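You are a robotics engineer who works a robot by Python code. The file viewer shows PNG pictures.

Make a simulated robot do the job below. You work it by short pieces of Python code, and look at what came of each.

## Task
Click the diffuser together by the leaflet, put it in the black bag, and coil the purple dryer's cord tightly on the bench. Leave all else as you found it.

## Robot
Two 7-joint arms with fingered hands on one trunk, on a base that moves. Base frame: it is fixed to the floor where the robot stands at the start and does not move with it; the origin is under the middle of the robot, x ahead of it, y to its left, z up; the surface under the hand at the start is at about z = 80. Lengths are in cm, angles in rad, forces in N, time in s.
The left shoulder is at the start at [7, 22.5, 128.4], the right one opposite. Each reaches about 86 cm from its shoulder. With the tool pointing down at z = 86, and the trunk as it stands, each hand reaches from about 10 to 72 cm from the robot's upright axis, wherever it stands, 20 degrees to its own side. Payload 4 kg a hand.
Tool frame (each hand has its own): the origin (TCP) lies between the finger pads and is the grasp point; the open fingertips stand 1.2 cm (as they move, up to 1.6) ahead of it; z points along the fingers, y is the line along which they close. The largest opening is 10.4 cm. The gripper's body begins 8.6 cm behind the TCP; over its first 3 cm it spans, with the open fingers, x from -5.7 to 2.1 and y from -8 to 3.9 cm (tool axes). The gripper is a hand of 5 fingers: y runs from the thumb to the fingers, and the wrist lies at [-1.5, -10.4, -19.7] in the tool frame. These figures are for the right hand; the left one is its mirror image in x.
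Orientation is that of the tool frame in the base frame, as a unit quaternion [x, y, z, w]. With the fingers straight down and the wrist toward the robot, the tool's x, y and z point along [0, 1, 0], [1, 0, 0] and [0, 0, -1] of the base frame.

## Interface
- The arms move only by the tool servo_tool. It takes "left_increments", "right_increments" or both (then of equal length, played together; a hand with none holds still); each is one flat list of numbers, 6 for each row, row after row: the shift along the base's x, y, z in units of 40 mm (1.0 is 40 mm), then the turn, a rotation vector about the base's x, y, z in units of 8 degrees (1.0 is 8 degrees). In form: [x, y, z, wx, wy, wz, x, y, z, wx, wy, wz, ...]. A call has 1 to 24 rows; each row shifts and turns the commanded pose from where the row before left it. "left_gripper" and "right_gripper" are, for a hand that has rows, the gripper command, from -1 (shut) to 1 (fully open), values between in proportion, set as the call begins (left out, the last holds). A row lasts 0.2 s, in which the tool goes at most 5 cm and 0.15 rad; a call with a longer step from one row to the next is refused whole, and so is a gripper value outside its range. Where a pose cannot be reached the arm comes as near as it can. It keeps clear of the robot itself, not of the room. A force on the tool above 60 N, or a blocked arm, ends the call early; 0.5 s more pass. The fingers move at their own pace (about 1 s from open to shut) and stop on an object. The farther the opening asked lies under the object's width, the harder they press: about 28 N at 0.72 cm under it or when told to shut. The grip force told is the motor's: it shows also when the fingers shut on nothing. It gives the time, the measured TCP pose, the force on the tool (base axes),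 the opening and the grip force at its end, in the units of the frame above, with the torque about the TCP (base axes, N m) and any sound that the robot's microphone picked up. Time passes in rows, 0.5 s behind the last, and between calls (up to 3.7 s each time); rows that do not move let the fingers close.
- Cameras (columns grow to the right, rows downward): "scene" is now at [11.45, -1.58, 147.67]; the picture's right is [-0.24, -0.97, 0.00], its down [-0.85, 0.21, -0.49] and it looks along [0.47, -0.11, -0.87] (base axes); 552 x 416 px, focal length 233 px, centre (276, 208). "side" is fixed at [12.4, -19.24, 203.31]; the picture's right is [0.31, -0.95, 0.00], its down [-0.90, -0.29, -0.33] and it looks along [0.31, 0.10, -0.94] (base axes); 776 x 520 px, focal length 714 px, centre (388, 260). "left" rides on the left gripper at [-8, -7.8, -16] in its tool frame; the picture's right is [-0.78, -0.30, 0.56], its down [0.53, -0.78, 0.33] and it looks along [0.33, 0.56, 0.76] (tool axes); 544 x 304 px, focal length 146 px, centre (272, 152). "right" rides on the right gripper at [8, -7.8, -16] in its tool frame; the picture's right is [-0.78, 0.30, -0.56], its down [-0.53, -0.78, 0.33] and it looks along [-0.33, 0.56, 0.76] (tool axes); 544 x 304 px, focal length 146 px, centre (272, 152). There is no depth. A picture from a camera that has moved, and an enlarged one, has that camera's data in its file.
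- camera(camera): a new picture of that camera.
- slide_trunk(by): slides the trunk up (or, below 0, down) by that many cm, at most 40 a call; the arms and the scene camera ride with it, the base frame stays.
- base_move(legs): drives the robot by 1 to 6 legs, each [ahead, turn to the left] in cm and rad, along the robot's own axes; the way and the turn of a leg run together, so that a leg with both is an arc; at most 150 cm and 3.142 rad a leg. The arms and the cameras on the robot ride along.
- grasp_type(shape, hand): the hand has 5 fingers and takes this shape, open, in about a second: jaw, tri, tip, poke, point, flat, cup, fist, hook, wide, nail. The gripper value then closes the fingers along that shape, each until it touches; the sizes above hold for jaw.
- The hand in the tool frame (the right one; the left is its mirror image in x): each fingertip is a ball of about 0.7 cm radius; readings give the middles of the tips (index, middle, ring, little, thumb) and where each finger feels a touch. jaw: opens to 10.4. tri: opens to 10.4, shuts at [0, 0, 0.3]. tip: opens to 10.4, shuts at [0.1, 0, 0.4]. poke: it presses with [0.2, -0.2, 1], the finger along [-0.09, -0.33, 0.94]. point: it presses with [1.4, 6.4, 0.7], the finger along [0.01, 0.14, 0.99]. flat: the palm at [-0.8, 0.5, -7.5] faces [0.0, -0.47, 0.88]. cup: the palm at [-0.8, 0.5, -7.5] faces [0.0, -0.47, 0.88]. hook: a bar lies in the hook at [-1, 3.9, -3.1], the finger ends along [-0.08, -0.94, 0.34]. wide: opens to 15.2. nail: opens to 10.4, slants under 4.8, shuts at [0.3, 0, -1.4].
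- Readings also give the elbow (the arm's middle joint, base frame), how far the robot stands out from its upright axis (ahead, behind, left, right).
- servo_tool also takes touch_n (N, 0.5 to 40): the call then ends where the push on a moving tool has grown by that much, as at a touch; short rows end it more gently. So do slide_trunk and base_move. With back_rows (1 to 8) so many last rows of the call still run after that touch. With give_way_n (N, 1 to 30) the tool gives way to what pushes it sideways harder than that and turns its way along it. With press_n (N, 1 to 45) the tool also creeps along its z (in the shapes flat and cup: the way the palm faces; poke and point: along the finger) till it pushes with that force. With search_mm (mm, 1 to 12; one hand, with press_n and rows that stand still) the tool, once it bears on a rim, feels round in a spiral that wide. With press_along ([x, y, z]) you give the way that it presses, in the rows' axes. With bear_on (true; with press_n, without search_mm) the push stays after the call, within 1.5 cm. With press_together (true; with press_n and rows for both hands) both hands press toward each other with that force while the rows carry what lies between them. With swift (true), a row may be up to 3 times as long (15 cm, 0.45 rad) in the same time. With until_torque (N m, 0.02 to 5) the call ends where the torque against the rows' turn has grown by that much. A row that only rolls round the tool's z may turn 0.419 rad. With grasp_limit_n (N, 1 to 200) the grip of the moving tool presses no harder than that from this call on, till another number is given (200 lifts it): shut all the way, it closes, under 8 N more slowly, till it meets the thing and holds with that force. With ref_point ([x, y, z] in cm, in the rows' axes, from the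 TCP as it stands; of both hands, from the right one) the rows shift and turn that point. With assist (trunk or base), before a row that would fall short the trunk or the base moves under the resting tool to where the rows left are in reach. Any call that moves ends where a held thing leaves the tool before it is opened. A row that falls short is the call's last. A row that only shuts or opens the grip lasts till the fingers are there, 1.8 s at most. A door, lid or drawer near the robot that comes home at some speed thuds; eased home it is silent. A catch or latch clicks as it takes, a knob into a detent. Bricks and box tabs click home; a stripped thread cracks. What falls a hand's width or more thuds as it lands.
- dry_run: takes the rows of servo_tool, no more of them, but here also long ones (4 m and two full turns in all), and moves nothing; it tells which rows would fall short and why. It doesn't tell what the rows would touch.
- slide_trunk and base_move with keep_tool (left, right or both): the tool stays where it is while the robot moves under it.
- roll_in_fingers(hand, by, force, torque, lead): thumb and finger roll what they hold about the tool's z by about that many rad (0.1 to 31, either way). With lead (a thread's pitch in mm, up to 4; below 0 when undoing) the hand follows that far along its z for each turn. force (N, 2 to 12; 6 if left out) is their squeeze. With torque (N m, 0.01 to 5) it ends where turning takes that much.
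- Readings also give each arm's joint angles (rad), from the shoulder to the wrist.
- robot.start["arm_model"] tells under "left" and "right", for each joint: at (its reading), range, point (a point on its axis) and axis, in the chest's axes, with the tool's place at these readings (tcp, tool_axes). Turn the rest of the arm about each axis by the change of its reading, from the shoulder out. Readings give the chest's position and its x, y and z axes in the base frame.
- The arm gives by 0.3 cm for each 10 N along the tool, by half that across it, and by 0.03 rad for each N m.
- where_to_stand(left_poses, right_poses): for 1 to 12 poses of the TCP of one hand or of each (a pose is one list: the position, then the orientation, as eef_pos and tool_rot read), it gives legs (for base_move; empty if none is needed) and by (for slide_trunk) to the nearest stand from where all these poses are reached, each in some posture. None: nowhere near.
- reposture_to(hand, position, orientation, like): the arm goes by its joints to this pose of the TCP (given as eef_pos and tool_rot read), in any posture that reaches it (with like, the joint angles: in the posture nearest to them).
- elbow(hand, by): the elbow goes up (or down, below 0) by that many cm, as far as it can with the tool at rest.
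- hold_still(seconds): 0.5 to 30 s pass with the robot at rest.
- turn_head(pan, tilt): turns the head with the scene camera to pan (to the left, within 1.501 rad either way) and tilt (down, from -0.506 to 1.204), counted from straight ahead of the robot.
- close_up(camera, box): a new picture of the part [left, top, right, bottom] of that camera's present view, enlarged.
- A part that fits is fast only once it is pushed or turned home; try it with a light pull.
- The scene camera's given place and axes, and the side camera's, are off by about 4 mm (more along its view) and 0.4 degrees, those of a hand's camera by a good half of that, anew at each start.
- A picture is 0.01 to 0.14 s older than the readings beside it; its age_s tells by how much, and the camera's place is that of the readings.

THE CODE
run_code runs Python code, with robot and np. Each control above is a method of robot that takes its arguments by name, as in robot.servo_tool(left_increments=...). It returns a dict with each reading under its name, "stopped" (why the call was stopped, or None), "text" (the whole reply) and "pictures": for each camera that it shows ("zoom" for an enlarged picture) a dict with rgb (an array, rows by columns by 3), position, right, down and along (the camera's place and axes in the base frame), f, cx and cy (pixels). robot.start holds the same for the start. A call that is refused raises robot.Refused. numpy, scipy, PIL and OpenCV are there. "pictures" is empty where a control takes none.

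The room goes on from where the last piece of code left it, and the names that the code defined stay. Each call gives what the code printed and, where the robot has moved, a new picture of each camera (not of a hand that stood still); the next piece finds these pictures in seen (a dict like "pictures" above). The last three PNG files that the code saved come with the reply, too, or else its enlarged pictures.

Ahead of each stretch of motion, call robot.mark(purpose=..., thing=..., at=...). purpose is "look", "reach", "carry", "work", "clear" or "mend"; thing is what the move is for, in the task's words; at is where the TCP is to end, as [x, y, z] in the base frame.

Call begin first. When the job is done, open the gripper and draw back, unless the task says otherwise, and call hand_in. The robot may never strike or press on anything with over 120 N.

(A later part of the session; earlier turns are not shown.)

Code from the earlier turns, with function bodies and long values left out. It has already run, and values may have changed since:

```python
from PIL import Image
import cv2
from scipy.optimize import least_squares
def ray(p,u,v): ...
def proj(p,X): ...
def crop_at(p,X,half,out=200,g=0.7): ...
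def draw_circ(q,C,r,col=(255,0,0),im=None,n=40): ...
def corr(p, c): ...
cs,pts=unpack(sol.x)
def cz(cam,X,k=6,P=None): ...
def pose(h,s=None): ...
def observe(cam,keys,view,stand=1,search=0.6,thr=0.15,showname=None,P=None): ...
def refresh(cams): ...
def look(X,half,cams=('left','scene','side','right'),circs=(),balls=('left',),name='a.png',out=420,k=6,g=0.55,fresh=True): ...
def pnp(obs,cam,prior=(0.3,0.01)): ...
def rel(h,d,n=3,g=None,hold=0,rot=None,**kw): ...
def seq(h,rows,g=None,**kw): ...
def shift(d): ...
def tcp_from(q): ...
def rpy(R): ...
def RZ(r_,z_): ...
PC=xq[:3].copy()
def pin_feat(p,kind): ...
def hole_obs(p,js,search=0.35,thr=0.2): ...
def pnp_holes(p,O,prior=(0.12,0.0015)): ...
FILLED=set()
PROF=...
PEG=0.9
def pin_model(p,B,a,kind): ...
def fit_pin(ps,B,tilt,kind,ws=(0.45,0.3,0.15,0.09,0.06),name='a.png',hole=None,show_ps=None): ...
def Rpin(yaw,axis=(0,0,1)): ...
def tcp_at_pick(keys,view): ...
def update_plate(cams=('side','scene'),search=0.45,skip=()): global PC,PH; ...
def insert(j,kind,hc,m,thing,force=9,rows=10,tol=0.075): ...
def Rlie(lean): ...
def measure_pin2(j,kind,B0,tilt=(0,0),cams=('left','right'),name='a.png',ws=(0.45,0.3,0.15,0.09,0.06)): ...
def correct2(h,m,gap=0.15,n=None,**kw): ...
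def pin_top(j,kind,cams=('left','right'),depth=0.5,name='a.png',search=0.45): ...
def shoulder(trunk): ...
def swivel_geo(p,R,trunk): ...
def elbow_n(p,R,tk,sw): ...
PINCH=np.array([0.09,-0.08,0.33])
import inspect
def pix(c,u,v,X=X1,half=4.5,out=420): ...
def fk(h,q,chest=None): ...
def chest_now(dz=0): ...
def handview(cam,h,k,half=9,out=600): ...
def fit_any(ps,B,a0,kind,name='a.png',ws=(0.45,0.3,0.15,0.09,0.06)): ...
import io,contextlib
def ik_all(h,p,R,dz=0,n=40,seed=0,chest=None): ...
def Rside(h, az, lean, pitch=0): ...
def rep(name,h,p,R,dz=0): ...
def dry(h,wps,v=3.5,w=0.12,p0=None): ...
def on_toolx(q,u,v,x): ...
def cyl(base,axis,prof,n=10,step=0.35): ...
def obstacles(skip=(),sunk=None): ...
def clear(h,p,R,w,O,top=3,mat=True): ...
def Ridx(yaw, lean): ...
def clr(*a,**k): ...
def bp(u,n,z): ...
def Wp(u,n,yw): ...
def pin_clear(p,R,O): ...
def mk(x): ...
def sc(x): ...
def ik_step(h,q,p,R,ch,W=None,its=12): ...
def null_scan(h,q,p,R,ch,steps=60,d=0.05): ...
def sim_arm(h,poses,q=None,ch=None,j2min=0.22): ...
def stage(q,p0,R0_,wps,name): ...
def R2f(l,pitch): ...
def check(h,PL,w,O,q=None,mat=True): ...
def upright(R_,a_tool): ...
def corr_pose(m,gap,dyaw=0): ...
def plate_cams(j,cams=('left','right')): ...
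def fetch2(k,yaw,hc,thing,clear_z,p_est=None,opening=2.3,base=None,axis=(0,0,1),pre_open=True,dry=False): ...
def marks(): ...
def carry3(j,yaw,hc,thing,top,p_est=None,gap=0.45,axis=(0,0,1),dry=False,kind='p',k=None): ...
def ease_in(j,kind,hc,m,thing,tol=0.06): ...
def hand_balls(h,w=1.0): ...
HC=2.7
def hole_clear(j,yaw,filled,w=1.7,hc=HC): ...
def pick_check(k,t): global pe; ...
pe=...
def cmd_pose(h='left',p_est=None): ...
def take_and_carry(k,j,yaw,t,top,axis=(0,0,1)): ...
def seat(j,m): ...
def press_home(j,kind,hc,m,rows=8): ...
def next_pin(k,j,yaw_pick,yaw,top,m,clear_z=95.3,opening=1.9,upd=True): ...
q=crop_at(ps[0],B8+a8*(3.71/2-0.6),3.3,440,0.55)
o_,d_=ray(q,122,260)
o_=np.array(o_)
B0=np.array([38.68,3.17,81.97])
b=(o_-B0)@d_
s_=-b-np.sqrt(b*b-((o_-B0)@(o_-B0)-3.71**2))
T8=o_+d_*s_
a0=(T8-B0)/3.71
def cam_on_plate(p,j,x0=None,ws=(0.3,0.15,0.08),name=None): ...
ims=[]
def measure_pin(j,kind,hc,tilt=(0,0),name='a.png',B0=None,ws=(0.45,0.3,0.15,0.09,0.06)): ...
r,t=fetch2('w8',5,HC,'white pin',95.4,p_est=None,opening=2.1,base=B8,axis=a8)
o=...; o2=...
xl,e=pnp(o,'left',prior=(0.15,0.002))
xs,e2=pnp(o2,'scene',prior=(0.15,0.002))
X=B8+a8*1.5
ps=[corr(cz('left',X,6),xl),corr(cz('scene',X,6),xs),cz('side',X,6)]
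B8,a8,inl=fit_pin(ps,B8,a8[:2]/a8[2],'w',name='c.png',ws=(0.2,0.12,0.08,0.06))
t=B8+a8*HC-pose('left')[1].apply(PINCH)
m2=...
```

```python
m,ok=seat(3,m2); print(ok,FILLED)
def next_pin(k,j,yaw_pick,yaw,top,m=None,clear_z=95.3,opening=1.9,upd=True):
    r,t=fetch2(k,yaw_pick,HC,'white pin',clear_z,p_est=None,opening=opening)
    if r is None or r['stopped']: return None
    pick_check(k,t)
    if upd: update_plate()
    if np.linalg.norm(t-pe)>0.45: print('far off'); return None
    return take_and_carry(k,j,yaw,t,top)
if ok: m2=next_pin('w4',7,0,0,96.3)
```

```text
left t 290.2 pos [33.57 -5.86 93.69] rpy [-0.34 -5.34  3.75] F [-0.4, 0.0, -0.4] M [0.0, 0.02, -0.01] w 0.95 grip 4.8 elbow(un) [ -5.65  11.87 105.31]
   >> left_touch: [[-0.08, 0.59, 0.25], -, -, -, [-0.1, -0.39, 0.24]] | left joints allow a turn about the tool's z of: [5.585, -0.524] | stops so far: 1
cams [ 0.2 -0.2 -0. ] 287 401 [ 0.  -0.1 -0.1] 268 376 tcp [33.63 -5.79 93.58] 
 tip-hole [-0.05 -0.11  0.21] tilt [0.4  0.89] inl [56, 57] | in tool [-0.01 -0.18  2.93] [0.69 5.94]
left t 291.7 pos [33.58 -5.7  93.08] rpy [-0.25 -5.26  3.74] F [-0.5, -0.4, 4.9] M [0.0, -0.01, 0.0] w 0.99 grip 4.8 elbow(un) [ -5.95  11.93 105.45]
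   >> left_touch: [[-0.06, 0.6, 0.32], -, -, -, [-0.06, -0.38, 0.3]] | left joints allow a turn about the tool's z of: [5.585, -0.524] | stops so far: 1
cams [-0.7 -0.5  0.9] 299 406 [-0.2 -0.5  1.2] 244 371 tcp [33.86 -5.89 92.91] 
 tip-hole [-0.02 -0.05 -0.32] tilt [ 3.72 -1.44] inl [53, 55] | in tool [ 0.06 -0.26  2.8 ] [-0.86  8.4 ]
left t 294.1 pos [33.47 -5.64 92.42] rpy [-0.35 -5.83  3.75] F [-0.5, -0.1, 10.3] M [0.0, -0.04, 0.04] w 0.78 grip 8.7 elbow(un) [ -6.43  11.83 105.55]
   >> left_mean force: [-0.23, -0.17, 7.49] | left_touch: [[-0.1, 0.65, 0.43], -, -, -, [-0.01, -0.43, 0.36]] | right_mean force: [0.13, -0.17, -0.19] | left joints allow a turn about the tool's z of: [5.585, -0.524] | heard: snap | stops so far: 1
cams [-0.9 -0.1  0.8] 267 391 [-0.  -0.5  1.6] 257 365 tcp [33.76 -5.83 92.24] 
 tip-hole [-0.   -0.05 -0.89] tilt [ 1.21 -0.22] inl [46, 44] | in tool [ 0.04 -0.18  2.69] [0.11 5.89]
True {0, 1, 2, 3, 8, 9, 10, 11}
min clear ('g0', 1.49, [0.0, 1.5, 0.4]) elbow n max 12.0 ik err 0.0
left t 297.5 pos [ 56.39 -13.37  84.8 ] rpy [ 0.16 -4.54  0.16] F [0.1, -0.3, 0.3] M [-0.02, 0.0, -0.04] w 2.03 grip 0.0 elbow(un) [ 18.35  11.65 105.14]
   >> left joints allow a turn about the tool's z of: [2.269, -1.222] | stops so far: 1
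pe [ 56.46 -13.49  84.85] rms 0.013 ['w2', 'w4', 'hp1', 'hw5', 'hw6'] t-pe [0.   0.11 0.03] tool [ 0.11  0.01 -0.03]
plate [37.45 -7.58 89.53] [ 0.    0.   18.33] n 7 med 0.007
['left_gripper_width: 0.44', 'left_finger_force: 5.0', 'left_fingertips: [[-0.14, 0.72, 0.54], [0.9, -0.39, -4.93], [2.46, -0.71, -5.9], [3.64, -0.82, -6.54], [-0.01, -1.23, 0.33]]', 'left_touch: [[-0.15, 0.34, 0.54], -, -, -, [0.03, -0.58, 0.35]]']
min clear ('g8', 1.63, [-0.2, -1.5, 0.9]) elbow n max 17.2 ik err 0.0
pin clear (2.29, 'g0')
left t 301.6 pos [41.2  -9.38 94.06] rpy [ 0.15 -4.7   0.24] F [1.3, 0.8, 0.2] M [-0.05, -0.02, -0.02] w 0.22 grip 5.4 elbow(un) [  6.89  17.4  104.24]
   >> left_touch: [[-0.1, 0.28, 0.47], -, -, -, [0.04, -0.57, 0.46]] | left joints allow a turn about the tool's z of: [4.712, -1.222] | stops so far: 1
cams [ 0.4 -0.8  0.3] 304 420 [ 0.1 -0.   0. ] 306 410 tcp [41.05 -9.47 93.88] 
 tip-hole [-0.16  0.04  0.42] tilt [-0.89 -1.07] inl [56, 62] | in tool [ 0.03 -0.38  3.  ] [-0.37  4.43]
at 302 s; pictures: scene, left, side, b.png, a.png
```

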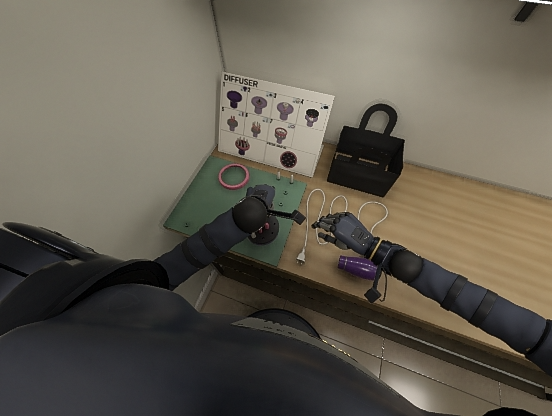

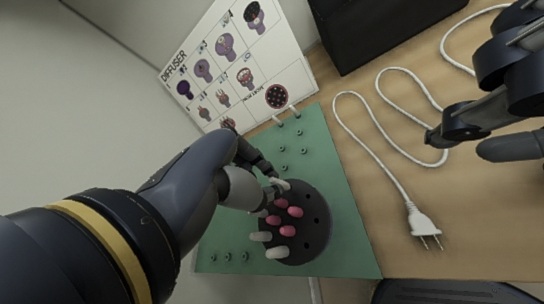

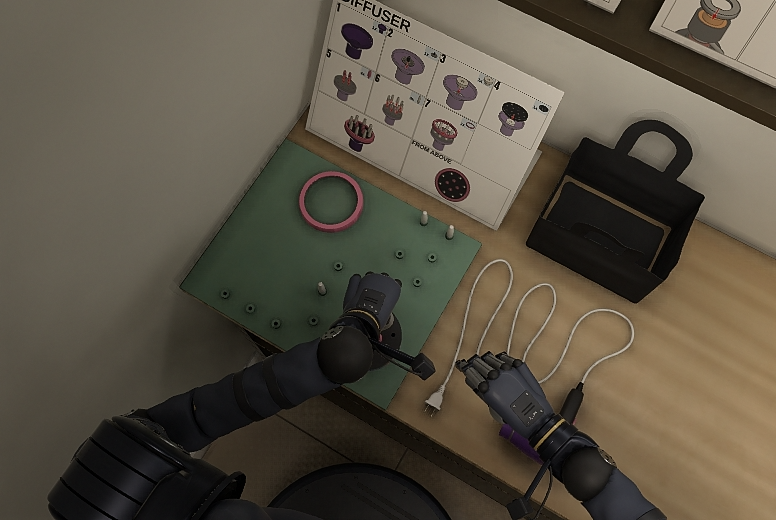

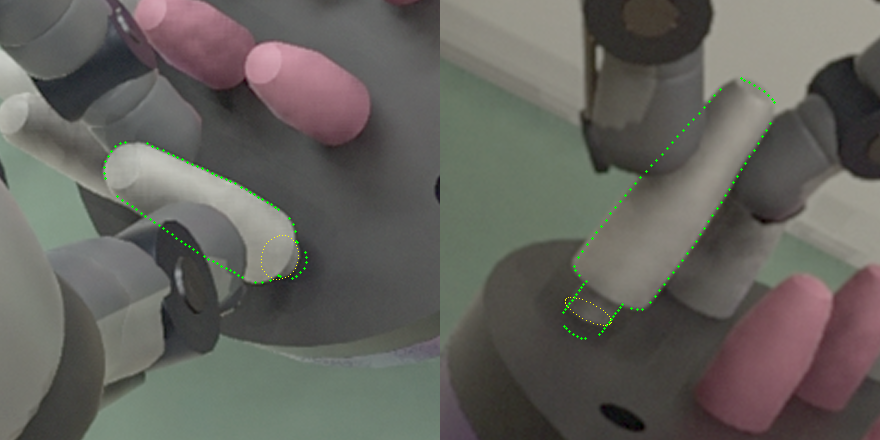

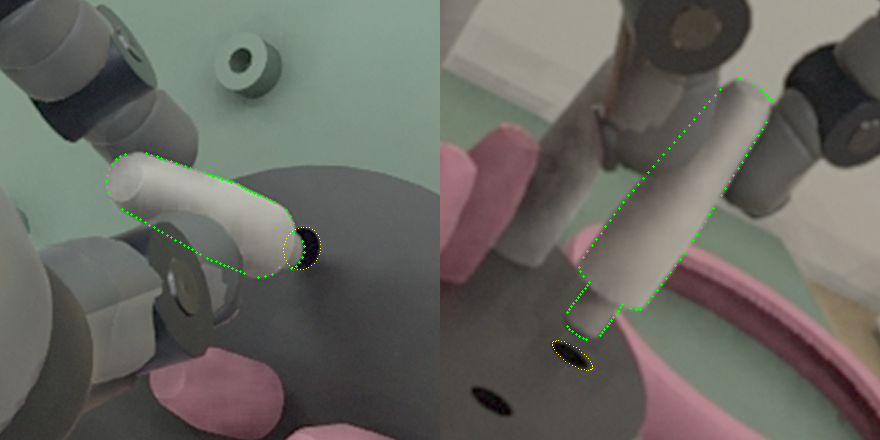

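```python
m,ok=seat(7,m2); print(ok,FILLED)
print([(y,float(hole_clear(6,y,FILLED,w=1.9)[1][0])) for y in range(-30,21,10)])
if ok: m2=next_pin('w2',6,-10,-12,97.3)
```

```text
left t 302.2 pos [41.3  -9.32 93.59] rpy [-0.98 -3.73  0.28] F [-0.3, 0.7, -0.7] M [-0.03, -0.02, 0.02] w 0.22 grip 4.9 elbow(un) [  6.75  17.51 104.56]
   >> left_touch: [[-0.06, 0.26, 0.48], -, -, -, [0.01, -0.6, 0.45]] | left joints allow a turn about the tool's z of: [4.538, -1.222] | stops so far: 1
cams [ 0.4 -1.   0.3] 297 415 [ 0.1 -0.   0. ] 292 419 tcp [41.27 -9.45 93.56] 
 tip-hole [ 0.02 -0.02  0.14] tilt [-0.31 -0.17] inl [54, 63] | in tool [ 0.01 -0.38  2.97] [-0.23  4.21]
left t 303.9 pos [41.31 -9.35 93.13] rpy [-0.98 -4.05  0.28] F [0.8, 0.4, 4.1] M [-0.02, 0.04, 0.0] w 0.22 grip 5.4 elbow(un) [  6.52  17.35 104.65]
   >> left_touch: [[-0.13, 0.32, 0.5], -, -, -, [-0.01, -0.61, 0.39]] | left joints allow a turn about the tool's z of: [4.538, -1.222] | stops so far: 1
cams [ 1.7 -0.7 -0.8] 302 432 [ 0.4  0.6 -1.5] 285 399 tcp [40.96 -9.19 93.08] 
 tip-hole [ 0.05  0.02 -0.27] tilt [-5.57  3.57] inl [46, 68] | in tool [-0.08 -0.19  2.93] [2.19 0.34]
not in yet
False {0, 1, 2, 3, 8, 9, 10, 11}
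[(-30, 0.4), (-20, 0.62), (-10, 0.87), (0, 1.13), (10, 1.38), (20, 1.64)]
at 304 s; pictures: scene, left, side, a.png, b.png
```

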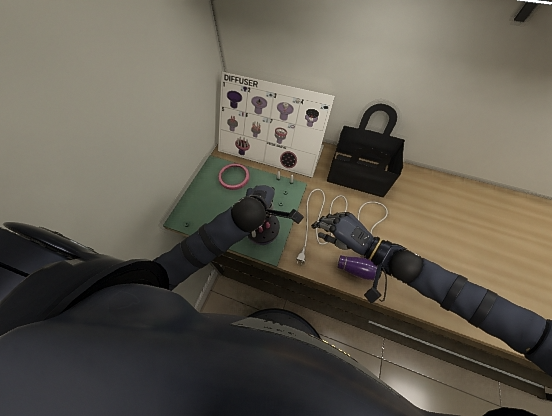

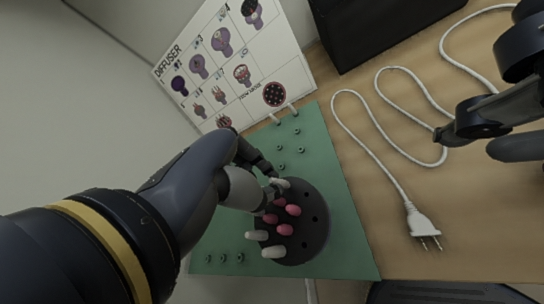

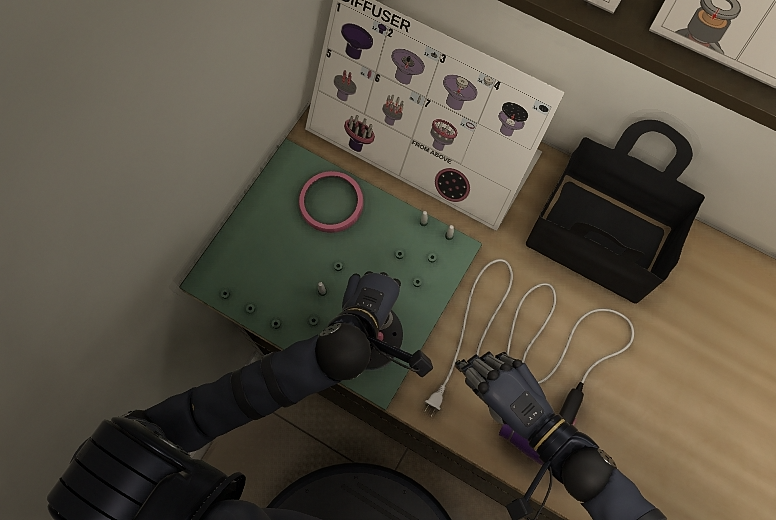

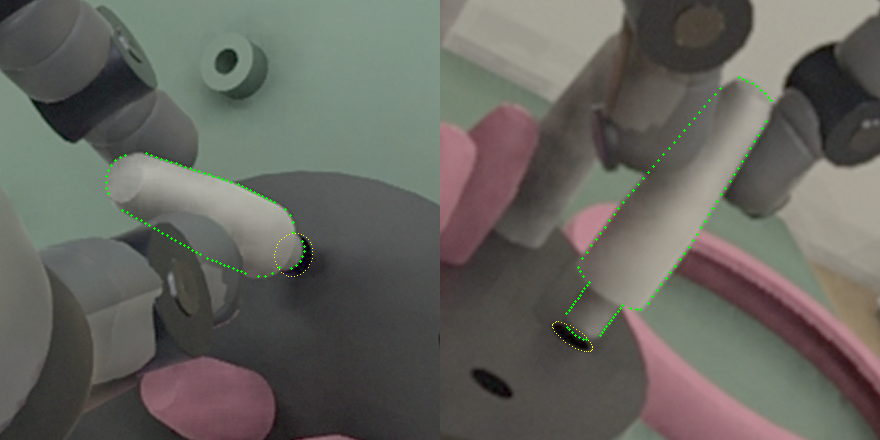

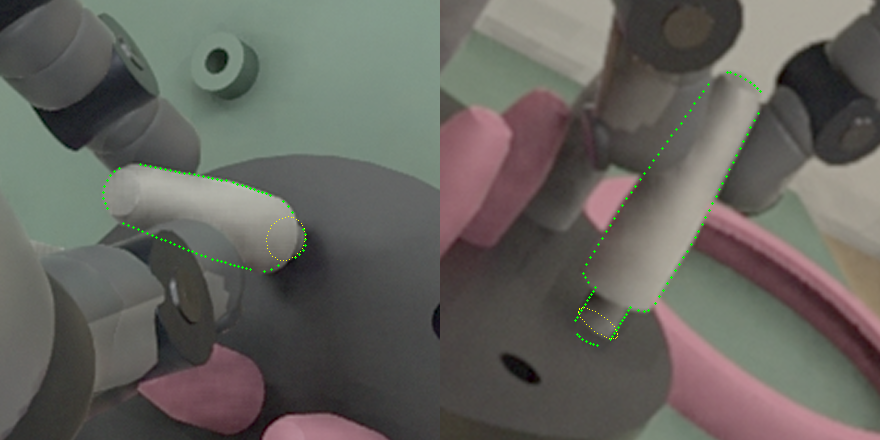

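```python
def follow(j,m):
    d=-m['a']*(HC+0.6)*[1,1,0]
    r=seq('left',[shift(d/2+[0,0,-0.04])]*2+[shift([0,0,-0.06])]*2)
    return measure_pin(j,'w',HC,B0=m['H']+[0,0,PEG-0.4],name='b.png',ws=(0.25,0.15,0.09,0.06))
def seat(j,m):
    m,ok=ease_in(j,'w',HC,m,'white pin')
    if not ok: return m,False
    e=m['tip']-m['H']
    if e[2]<-0.18 and np.degrees(np.linalg.norm(m['a'][:2]))>5: m=follow(j,m); e=m['tip']-m['H']
    if e[2]>-0.25 or np.degrees(np.linalg.norm(m['a'][:2]))>5: print('not in yet'); return m,False
    return press_home(j,'w',HC,m)
m=follow(7,m); e=m['tip']-m['H']
if e[2]<-0.28 and np.degrees(np.linalg.norm(m['a'][:2]))<5: m,ok=press_home(7,'w',HC,m); print(ok)
```

```text
left t 304.8 pos [41.59 -9.51 92.99] rpy [-0.98 -4.05  0.28] F [-0.2, -0.2, 5.2] M [0.01, 0.03, 0.0] w 0.21 grip 5.0 elbow(un) [  6.49  16.92 104.44]
   >> left_touch: [[-0.09, 0.28, 0.56], -, -, -, [-0.07, -0.67, 0.41]] | left joints allow a turn about the tool's z of: [4.538, -1.222] | stops so far: 1
cams [ 1.9 -1.1 -1.2] 288 431 [ 0.9  0.5 -1.7] 277 402 tcp [41.23 -9.4  92.98] 
 tip-hole [ 0.08  0.08 -0.36] tilt [-1.51 -1.14] inl [46, 55] | in tool [ 0.13 -0.38  2.88] [-2.59  4.85]
left t 307.0 pos [41.68 -9.54 92.22] rpy [-1.06 -4.13  0.28] F [-0.1, 0.2, 9.8] M [0.0, 0.01, 0.0] w 0.33 grip 8.9 elbow(un) [  6.92  17.06 104.48]
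   >> left_mean force: [-0.26, 0.04, 7.4] | left_touch: [[-0.12, 0.38, 0.42], -, -, -, [0.02, -0.59, 0.34]] | right_mean force: [-0.03, -0.02, 0.05] | left joints allow a turn about the tool's z of: [4.538, -1.222] | heard: snap | stops so far: 1
cams [ 2.7 -0.9 -1.6] 290 394 [ 1.1  0.9 -2.4] 279 405 tcp [41.21 -9.41 92.41] 
 tip-hole [-0.03 -0.05 -0.87] tilt [0.1  0.78] inl [52, 49] | in tool [ 0.06 -0.48  2.81] [-1.42  7.31]
True
at 307 s; pictures: scene, left, side, b.png, a.png
```

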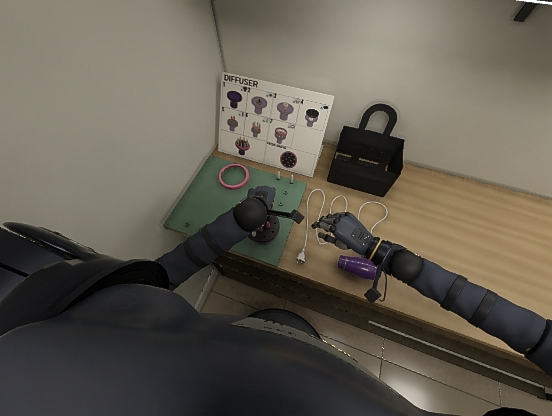

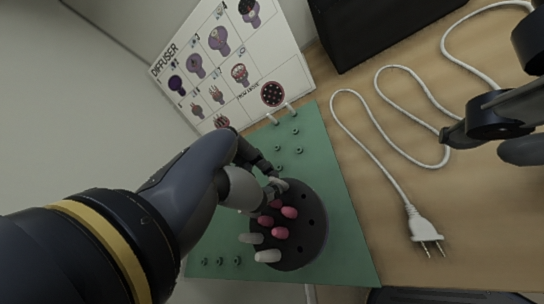

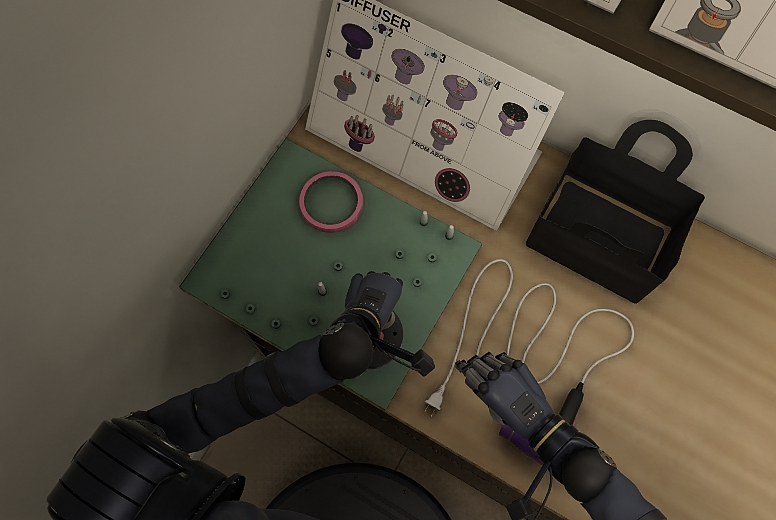

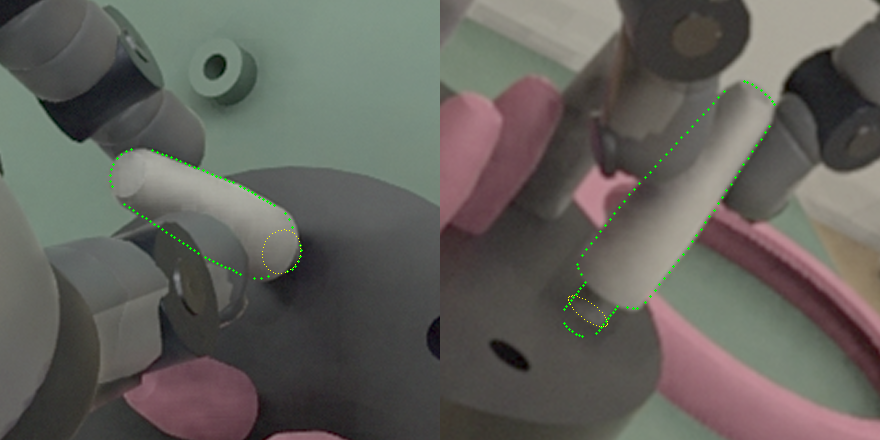

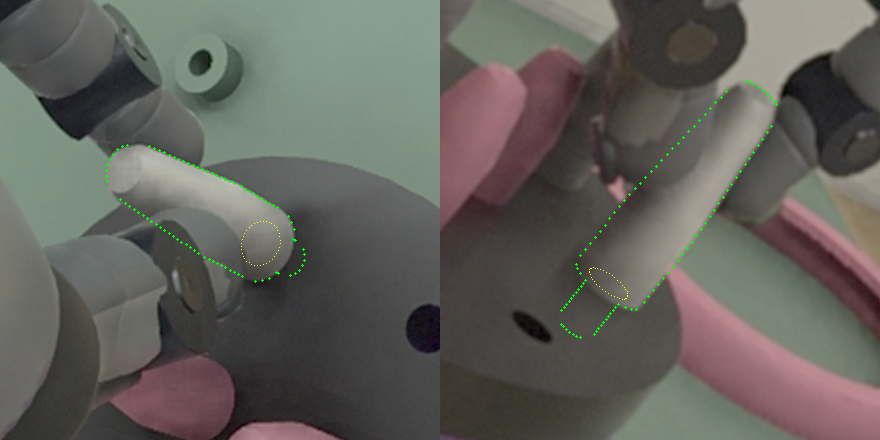

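```python
hc_=[(float(hole_clear(6,y,FILLED,w=1.9)[1][0]),y) for y in range(-30,21,5)]; print(hc_)
m2=next_pin('w2',6,-10,-15,97.3)
```

```text
[(0.4, -30), (0.51, -25), (0.62, -20), (0.74, -15), (0.87, -10), (1.0, -5), (1.12, 0), (0.99, 5), (0.86, 10), (0.7, 15), (0.55, 20)]
min clear ('g7', 2.16, [-0.2, -2.0, 0.9]) elbow n max 16.8 ik err 0.0
left t 310.3 pos [ 61.82 -15.24  84.96] rpy [  0.25  -4.54 -10.33] F [0.2, 0.1, -0.3] M [-0.01, 0.02, 0.01] w 1.99 grip 0.1 elbow(un) [ 22.61  11.26 107.57]
   >> left joints allow a turn about the tool's z of: [1.396, -1.396] | stops so far: 1
pe [ 61.71 -15.27  84.92] rms 0.012 ['w2', 'hw3', 'hw4', 'hw6'] t-pe [-0.1   0.13 -0.03] tool [ 0.11 -0.12  0.03]
plate [37.42 -7.59 89.53] [ 0.    0.   18.91] n 6 med 0.007
['left_gripper_width: 0.73', 'left_finger_force: 5.4', 'left_fingertips: [[-0.09, 1.04, 0.43], [0.85, -0.28, -4.93], [2.46, -0.68, -5.82], [3.62, -0.72, -6.49], [0.05, -1.07, 0.31]]', 'left_touch: [[-0.11, 0.51, 0.35], -, -, -, [-0.05, -0.39, 0.41]]']
min clear ('g11', 1.59, [-0.2, -1.5, 0.9]) elbow n max 20.0 ik err 0.0
pin clear (1.77, 'g7')
left t 314.9 pos [ 38.68 -11.38  93.91] rpy [ -0.31  -4.54 -14.87] F [0.5, 0.4, -0.7] M [0.0, 0.0, 0.02] w 0.49 grip 4.3 elbow(un) [  5.52  19.79 105.63]
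   >> left_touch: [[-0.16, 0.44, 0.44], -, -, -, [0.06, -0.38, 0.45]] | left joints allow a turn about the tool's z of: [4.887, -1.222] | stops so far: 1
cams [-0.  -0.7  0.2] 334 447 [0.4 0.  0. ] 303 437 tcp [ 38.68 -11.41  93.76] 
 tip-hole [0.01 0.05 0.34] tilt [-0.27  0.79] inl [61, 65] | in tool [ 0.02 -0.18  2.98] [1.07 4.42]
at 315 s; pictures: scene, left, side, a.png
```

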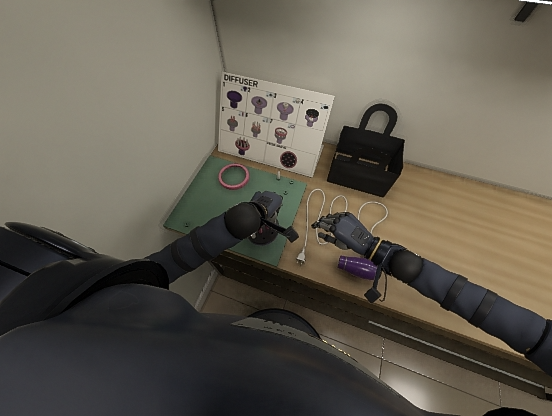

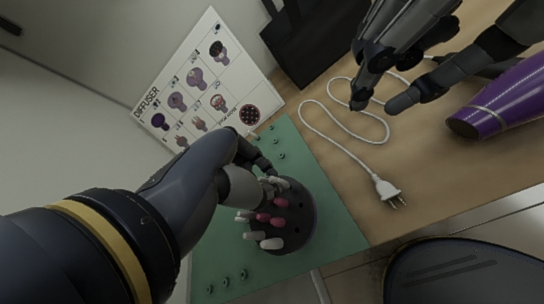

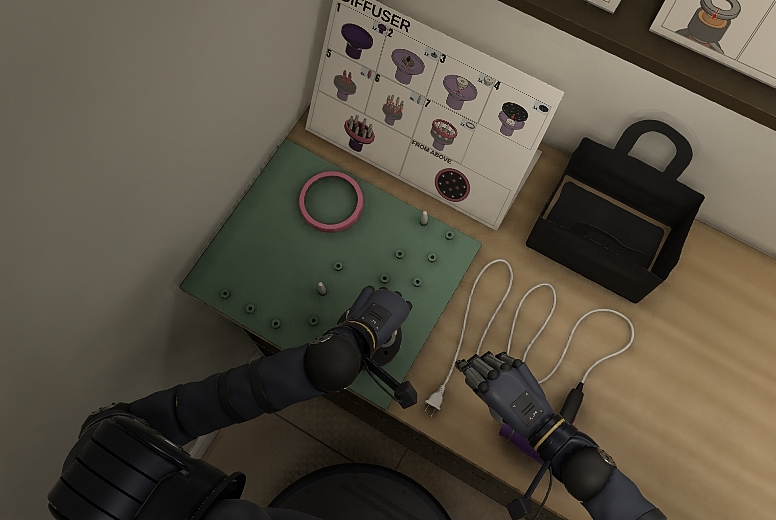

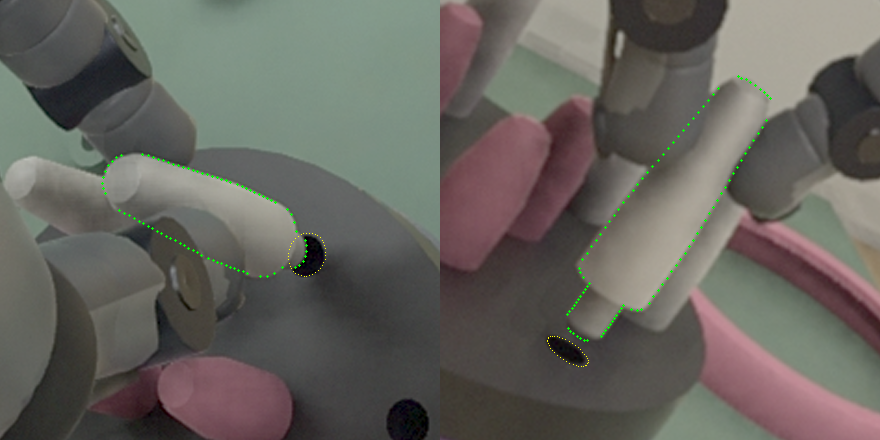

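```python
def seat(j,m,hc=HC):
    e=m['tip']-m['H']
    if np.linalg.norm(e[:2])>0.1 or np.degrees(np.linalg.norm(m['a'][:2]))>1.8:
        new,D=corr_pose(m,0.17); rel('left',new-m['tcp'],n=2,rot=D.as_rotvec())
        m=measure_pin(j,'w',hc,B0=m['H']+[0,0,PEG+0.18],ws=(0.25,0.15,0.09,0.06)); e=m['tip']-m['H']
        if np.linalg.norm(e[:2])>0.2 or np.degrees(np.linalg.norm(m['a'][:2]))>3 or e[2]<-0.05: print('not pressing'); return m,False
    robot.mark(purpose='work',thing='white pin',at=list(map(float,m['tcp']-[0,0,PEG+e[2]])))
    out=(m['H']-PC)*[1,1,0]/4.1; z1=max(0.06,e[2]-0.08); dz=e[2]+0.66-z1
    r=seq('left',[shift([-e[0],-e[1],-z1])]+[shift([0,0,-dz/5])]*3+[shift(out*0.08+[0,0,-dz/5])]*2,touch_n=5.5)
    m=measure_pin(j,'w',hc,B0=m['H']+[0,0,PEG-0.38],name='b.png',ws=(0.25,0.15,0.09,0.06)); e=m['tip']-m['H']
    if e[2]<-0.18 and np.degrees(np.linalg.norm(m['a'][:2]))>5: m=follow(j,m); e=m['tip']-m['H']
    if e[2]>-0.25 or np.degrees(np.linalg.norm(m['a'][:2]))>5: print('not in yet'); return m,False
    return press_home(j,'w',hc,m)
m,ok=seat(6,m2); print(ok,FILLED)
print([(float(hole_clear(5,y,FILLED,w=1.9)[1][0]),y) for y in range(-45,31,5)])
```

```text
left t 316.5 pos [ 38.68 -11.54  93.15] rpy [ -0.36  -4.79 -14.87] F [0.3, 1.0, 4.0] M [-0.01, -0.02, 0.05] w 0.49 grip 4.9 elbow(un) [  5.28  19.6  105.43]
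   >> left_touch: [[-0.06, 0.48, 0.37], -, -, -, [-0.01, -0.37, 0.35]] | left joints allow a turn about the tool's z of: [4.887, -1.222] | stops so far: 1
cams [ 0.7 -0.3 -0.8] 301 420 [-0.  -0.1 -1.2] 284 412 tcp [ 38.57 -11.37  93.08] 
 tip-hole [-0.    0.01 -0.27] tilt [-1.91  1.93] inl [53, 63] | in tool [ 0.03 -0.14  2.92] [0.59 3.35]
left t 318.8 pos [ 38.92 -11.72  92.31] rpy [ -0.41  -5.04 -14.7 ] F [0.4, -0.3, 9.1] M [-0.02, 0.02, 0.04] w 0.75 grip 8.9 elbow(un) [  5.63  19.47 105.31]
   >> left_mean force: [0.02, -0.19, 7.13] | left_touch: [[-0.02, 0.66, 0.38], -, -, -, [-0.09, -0.44, 0.26]] | right_mean force: [-0.13, 0.14, -0.08] | left joints allow a turn about the tool's z of: [4.887, -1.222] | heard: snap | stops so far: 1
cams [ 1.2 -0.1 -2.3] 272 410 [ 0.2 -1.  -2.1] 252 412 tcp [ 38.68 -11.38  92.35] 
 tip-hole [-0.01 -0.04 -0.88] tilt [0.6  2.04] inl [52, 47] | in tool [ 0.03 -0.24  2.79] [0.15 6.76]
True {0, 1, 2, 3, 6, 7, 8, 9, 10, 11}
[(1.15, -45), (1.02, -40), (0.88, -35), (0.72, -30), (0.57, -25), (0.42, -20), (0.25, -15), (0.1, -10), (-0.0, -5), (-0.1, 0), (-0.13, 5), (-0.09, 10), (-0.02, 15), (0.09, 20), (0.25, 25), (0.23, 30)]
at 319 s; pictures: scene, left, side, b.png, a.png
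```

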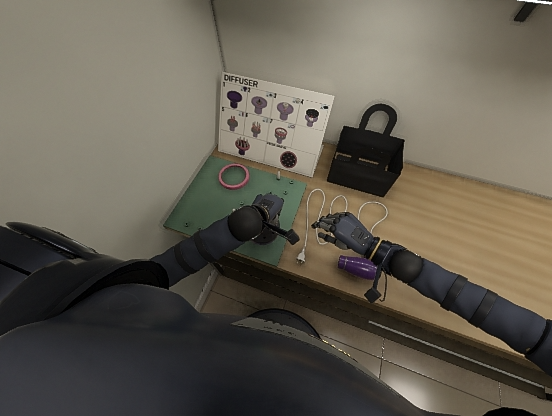

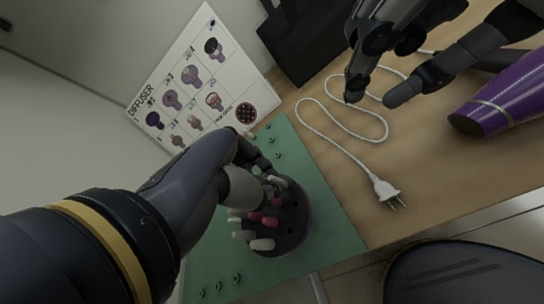

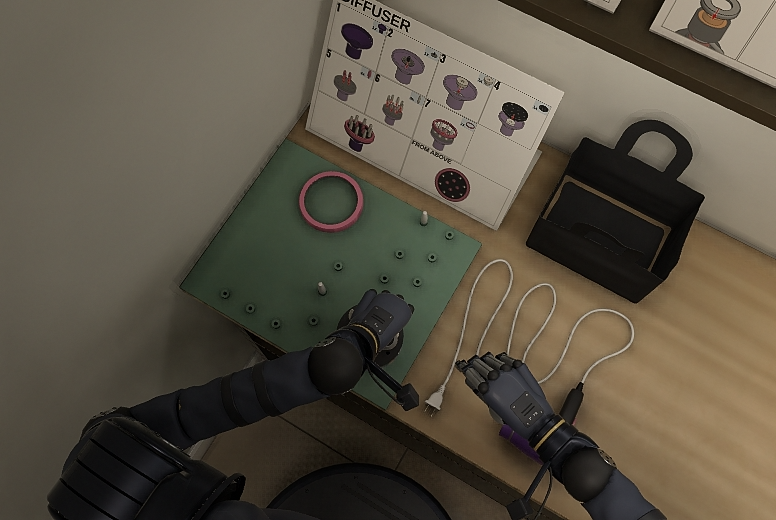

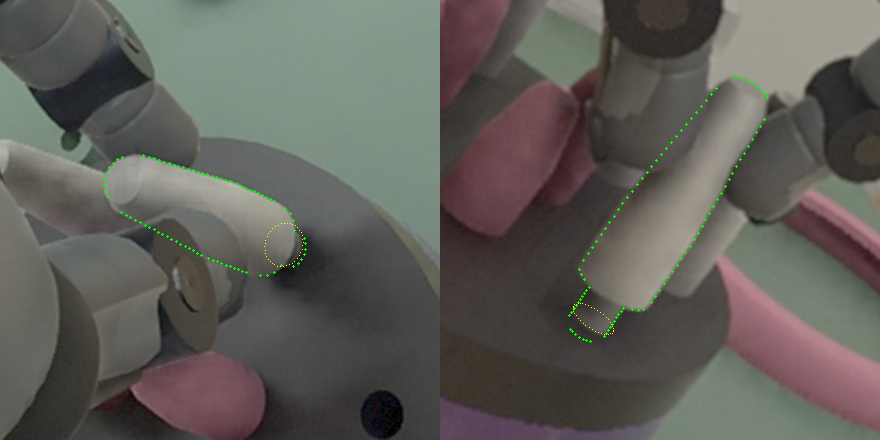

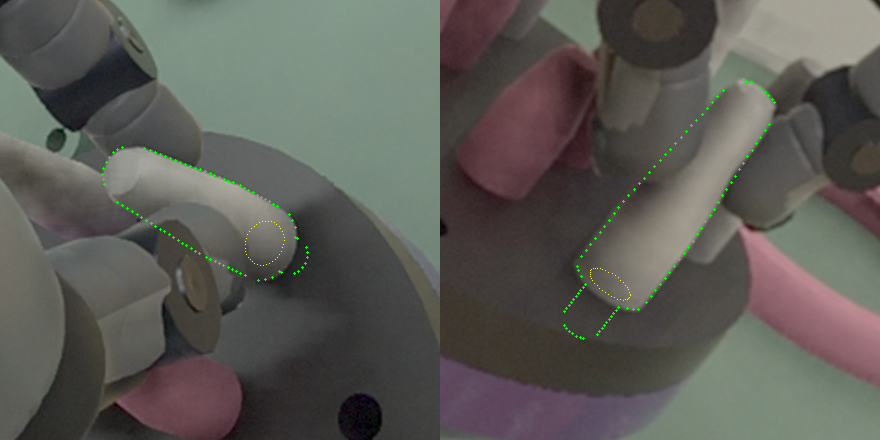

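```python
m2=next_pin('w1',5,-22,-25,98.0)
```

```text
min clear ('g7', 1.31, [-0.2, -2.0, 0.9]) elbow n max 20.5 ik err 0.0
left t 322.1 pos [62.71 -9.74 84.94] rpy [  0.27  -4.32 -22.28] F [0.1, 0.3, 0.5] M [-0.01, 0.03, -0.02] w 1.98 grip 0.1 elbow(un) [ 22.46  16.47 108.77]
   >> left joints allow a turn about the tool's z of: [1.222, -1.745] | stops so far: 1
pe [62.61 -9.96 84.93] rms 0.018 ['w1', 'hw2', 'hw3', 'hw4', 'hw6'] t-pe [ 0.15  0.09 -0.05] tool [0.14 0.1  0.06]
plate [37.47 -7.56 89.53] [ 0.    0.   18.25] n 4 med 0.007
['left_gripper_width: 0.48', 'left_finger_force: 4.9', 'left_fingertips: [[-0.07, 0.75, 0.44], [0.87, -0.34, -5.14], [2.53, -0.68, -5.94], [3.6, -0.94, -6.43], [0.04, -1.18, 0.32]]', 'left_touch: [[-0.12, 0.43, 0.47], -, -, -, [-0.15, -0.63, 0.36]]']
min clear ('g6', 1.18, [0.0, 1.1, 0.4]) elbow n max 22.4 ik err 0.0
pin clear (0.62, 'g6')
left t 327.0 pos [ 35.62 -11.23  93.93] rpy [  0.01  -4.89 -25.01] F [-0.5, 0.3, 0.4] M [0.0, -0.01, -0.01] w 0.22 grip 4.7 elbow(un) [  4.08  22.84 107.32]
   >> left_touch: [[-0.15, 0.42, 0.41], -, -, -, [0.01, -0.53, 0.37]] | left joints allow a turn about the tool's z of: [5.061, -1.396] | stops so far: 1
cams [ 0.4  0.  -0.2] 206 339 [0.8 0.2 0.4] 260 412 tcp [ 35.59 -11.23  93.68] 
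 tip-hole [-0.2   0.1   0.04] tilt [ 2.72 -0.73] inl [54, 37] | in tool [ 0.04 -0.45  3.18] [0.43 8.06]
at 327 s; pictures: scene, left, side, a.png
```

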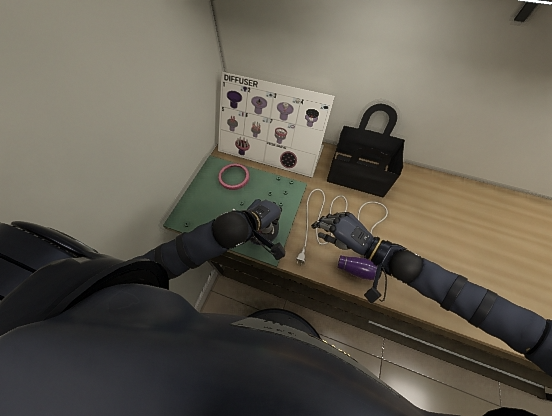

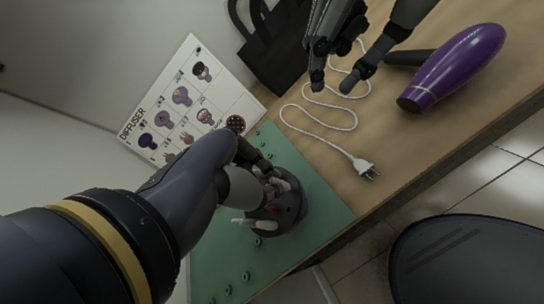

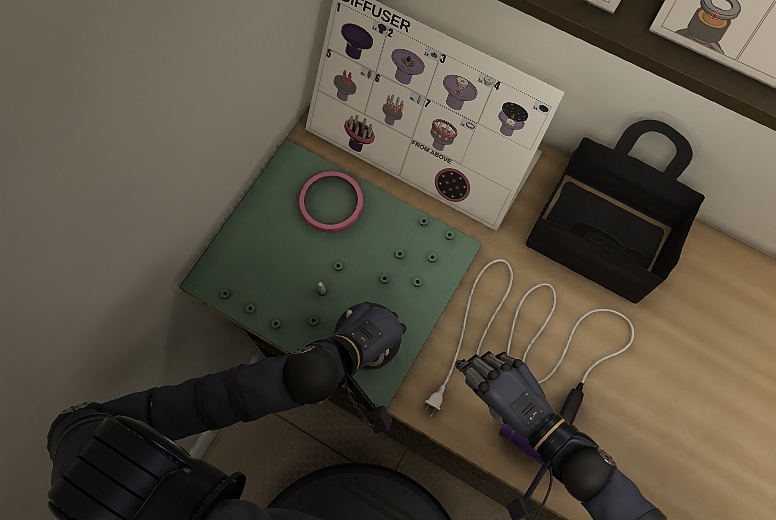

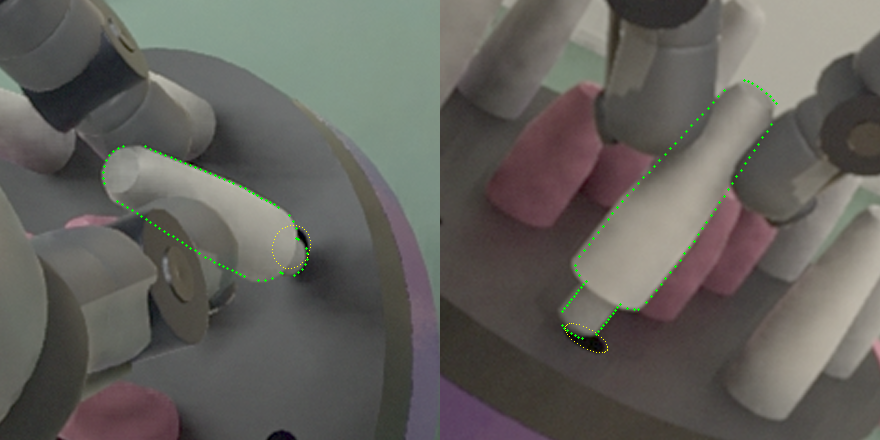

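```python
m,ok=seat(5,m2); print(ok,FILLED)
print([(float(hole_clear(4,y,FILLED,w=1.9)[1][0]),y) for y in range(-25,21,5)])
```

```text
left t 327.7 pos [ 35.74 -11.24  94.08] rpy [  0.48  -7.37 -25.17] F [-0.6, -0.1, 0.5] M [0.01, -0.02, 0.0] w 0.22 grip 5.0 elbow(un) [  3.49  22.62 107.33]
   >> left_touch: [[-0.1, 0.34, 0.38], -, -, -, [-0.1, -0.5, 0.38]] | left joints allow a turn about the tool's z of: [5.061, -1.222] | stops so far: 1
cams [ 0.4  0.  -0.1] 204 353 [ 0.9 -0.   0.4] 271 433 tcp [ 35.61 -11.24  93.87] 
 tip-hole [-0.01  0.02  0.23] tilt [0.31 0.18] inl [54, 48] | in tool [ 0.03 -0.43  3.17] [0.73 7.83]
left t 329.4 pos [ 35.65 -11.46  93.43] rpy [  0.52  -7.53 -25.17] F [0.0, -0.6, 3.4] M [-0.03, 0.02, -0.04] w 0.26 grip 5.0 elbow(un) [  3.13  22.52 107.31]
   >> left_touch: [[-0.12, 0.46, 0.37], -, -, -, [-0.16, -0.57, 0.39]] | left joints allow a turn about the tool's z of: [5.061, -1.222] | stops so far: 1
cams [ 0.  -0.  -0.8] 115 293 [-0.9 -1.  -0.5] 268 397 tcp [ 35.14 -11.55  93.64] 
 tip-hole [-0.26 -0.41 -0.1 ] tilt [0.47 2.78] inl [42, 53] | in tool [ 0.06 -0.23  3.32] [2.82 7.06]
not in yet
False {0, 1, 2, 3, 6, 7, 8, 9, 10, 11}
[(1.27, -25), (1.14, -20), (1.01, -15), (0.88, -10), (0.75, -5), (0.62, 0), (0.49, 5), (0.36, 10), (0.25, 15), (0.16, 20)]
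at 329 s; pictures: scene, left, side, a.png, b.png
```

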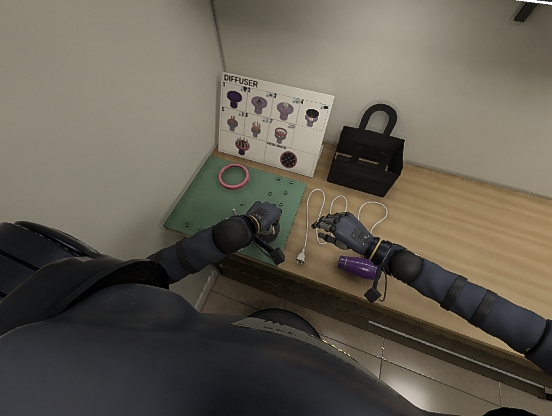

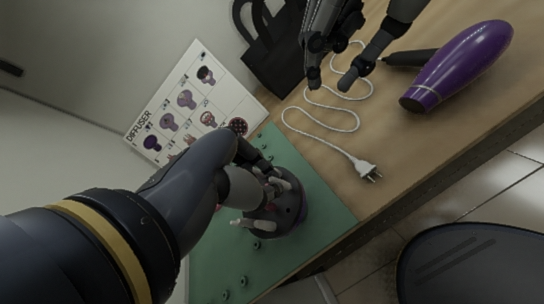

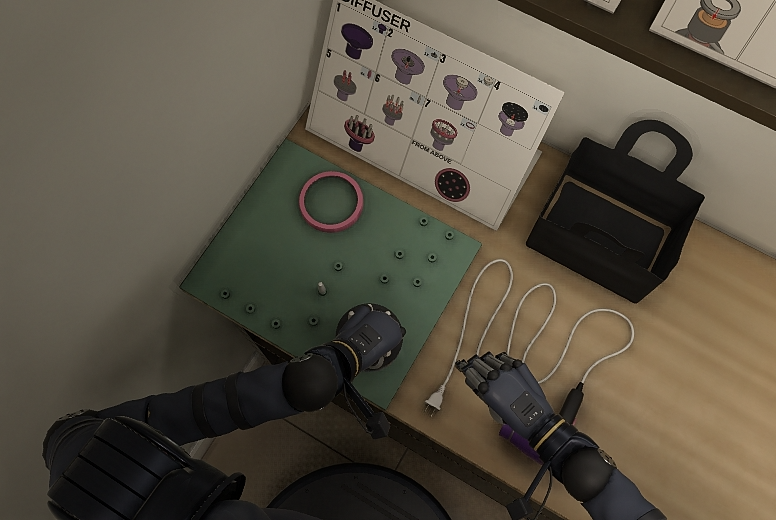

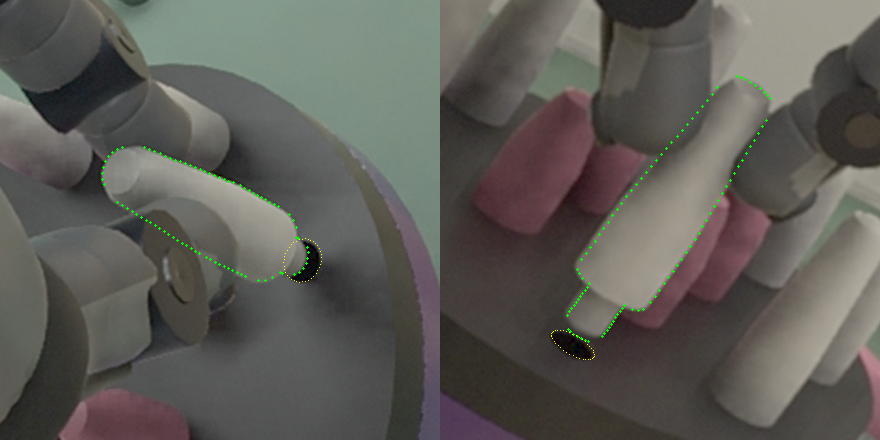

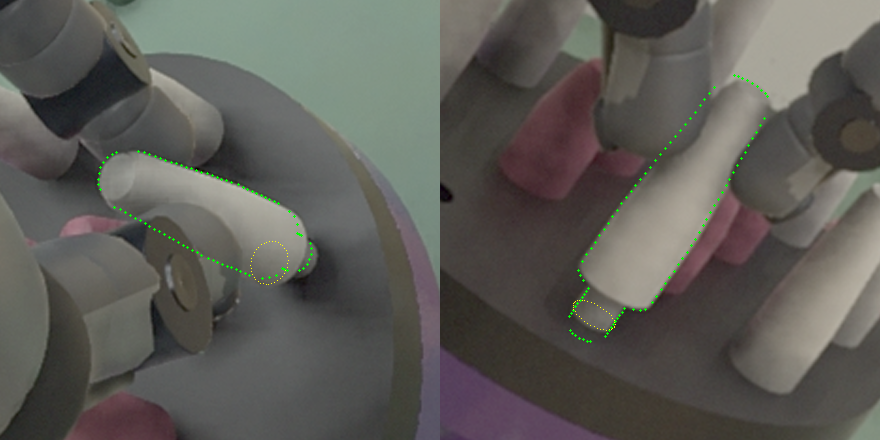

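```python
src=inspect.getsource(cam_on_plate).replace("def cam_on_plate(","def cam_on_plate1(").replace("x=pnp_holes(p,O)[0] if len(O)>=2 else (np.zeros(6) if x0 is None else x0)","x=x0 if x0 is not None else (pnp_holes(p,O)[0] if len(O)>=1 else np.zeros(6))")
exec(src)
def cam_on_plate(p,j,name=None):
    best=cam_on_plate1(p,j)
    if best[1]<0.55*best[2] or len(FILLED)>=11:
        for a,b in[(0.3,0),(-0.3,0),(0,0.3),(0,-0.3),(0.25,0.25),(-0.25,0.25),(0.25,-0.25),(-0.25,-0.25)]:
            c=cam_on_plate1(p,j,x0=np.array([a,b,0,0,0,0.]))
            if c[1]>best[1]+5: best=c
    if name is not None: cam_on_plate1(p,j,x0=best[0],ws=(0.08,),name=name)
    return best
m=measure_pin(5,'w',HC,B0=m['H']+[0,0,PEG-0.3],name='b.png',ws=(0.25,0.15,0.09,0.06))
```

```text
cams [ 0.7  1.4 -1.6] 200 344 [-0.8 -1.  -0.4] 251 388 tcp [ 35.8  -10.96  93.21] 
 tip-hole [-0.   -0.01 -0.35] tilt [3.44 4.75] inl [54, 45] | in tool [-0.14 -0.46  3.1 ] [4.16 8.86]
at 329 s; pictures: b.png
```

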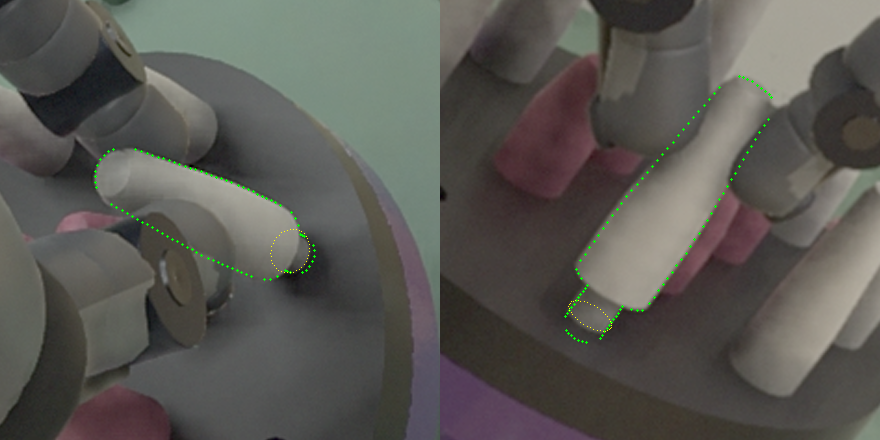

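```python
m=follow(5,m); e=m['tip']-m['H']; ok=False
if e[2]<-0.28 and np.degrees(np.linalg.norm(m['a'][:2]))<5: m,ok=press_home(5,'w',HC,m); print(ok)
if ok: m2=next_pin('w7',4,-2,-5,98.2,upd=False)
```

```text
left t 330.5 pos [ 35.51 -11.69  93.19] rpy [  0.62  -7.59 -25.18] F [0.7, -0.5, 5.7] M [0.01, 0.0, -0.02] w 0.18 grip 4.9 elbow(un) [  3.07  22.57 107.14]
   >> left_touch: [[-0.12, 0.37, 0.44], -, -, -, [-0.04, -0.49, 0.36]] | left joints allow a turn about the tool's z of: [5.061, -1.222] | stops so far: 1
cams [ 0.5  1.6 -1.7] 201 346 [-1.  -1.3 -0.5] 247 391 tcp [ 35.68 -11.21  93.11] 
 tip-hole [ 0.02 -0.02 -0.43] tilt [0.98 1.42] inl [46, 39] | in tool [ 0.09 -0.43  3.07] [-0.17  7.92]
left t 332.9 pos [ 35.44 -11.82  92.55] rpy [  0.55  -7.68 -25.08] F [-0.6, -0.1, 10.1] M [0.03, 0.03, 0.01] w 0.34 grip 9.1 elbow(un) [  2.9   22.43 107.26]
   >> left_mean force: [-0.27, -0.17, 7.53] | left_touch: [[-0.2, 0.31, 0.41], -, -, -, [-0.07, -0.49, 0.45]] | right_mean force: [-0.12, 0.02, 0.07] | left joints allow a turn about the tool's z of: [5.061, -1.222] | heard: snap | stops so far: 1
cams [ 0.7  2.1 -2.3] 188 315 [-1.2 -1.1 -0.6] 217 382 tcp [ 35.66 -11.22  92.51] 
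 tip-hole [ 0.04 -0.   -0.96] tilt [-0.25 -0.06] inl [53, 34] | in tool [ 0.14 -0.42  3.01] [-2.79  7.67]
True
min clear ('g1', 0.45, [-0.2, -2.0, 0.9]) elbow n max 25.9 ik err 0.0
at 333 s; pictures: scene, left, side, b.png, a.png
```

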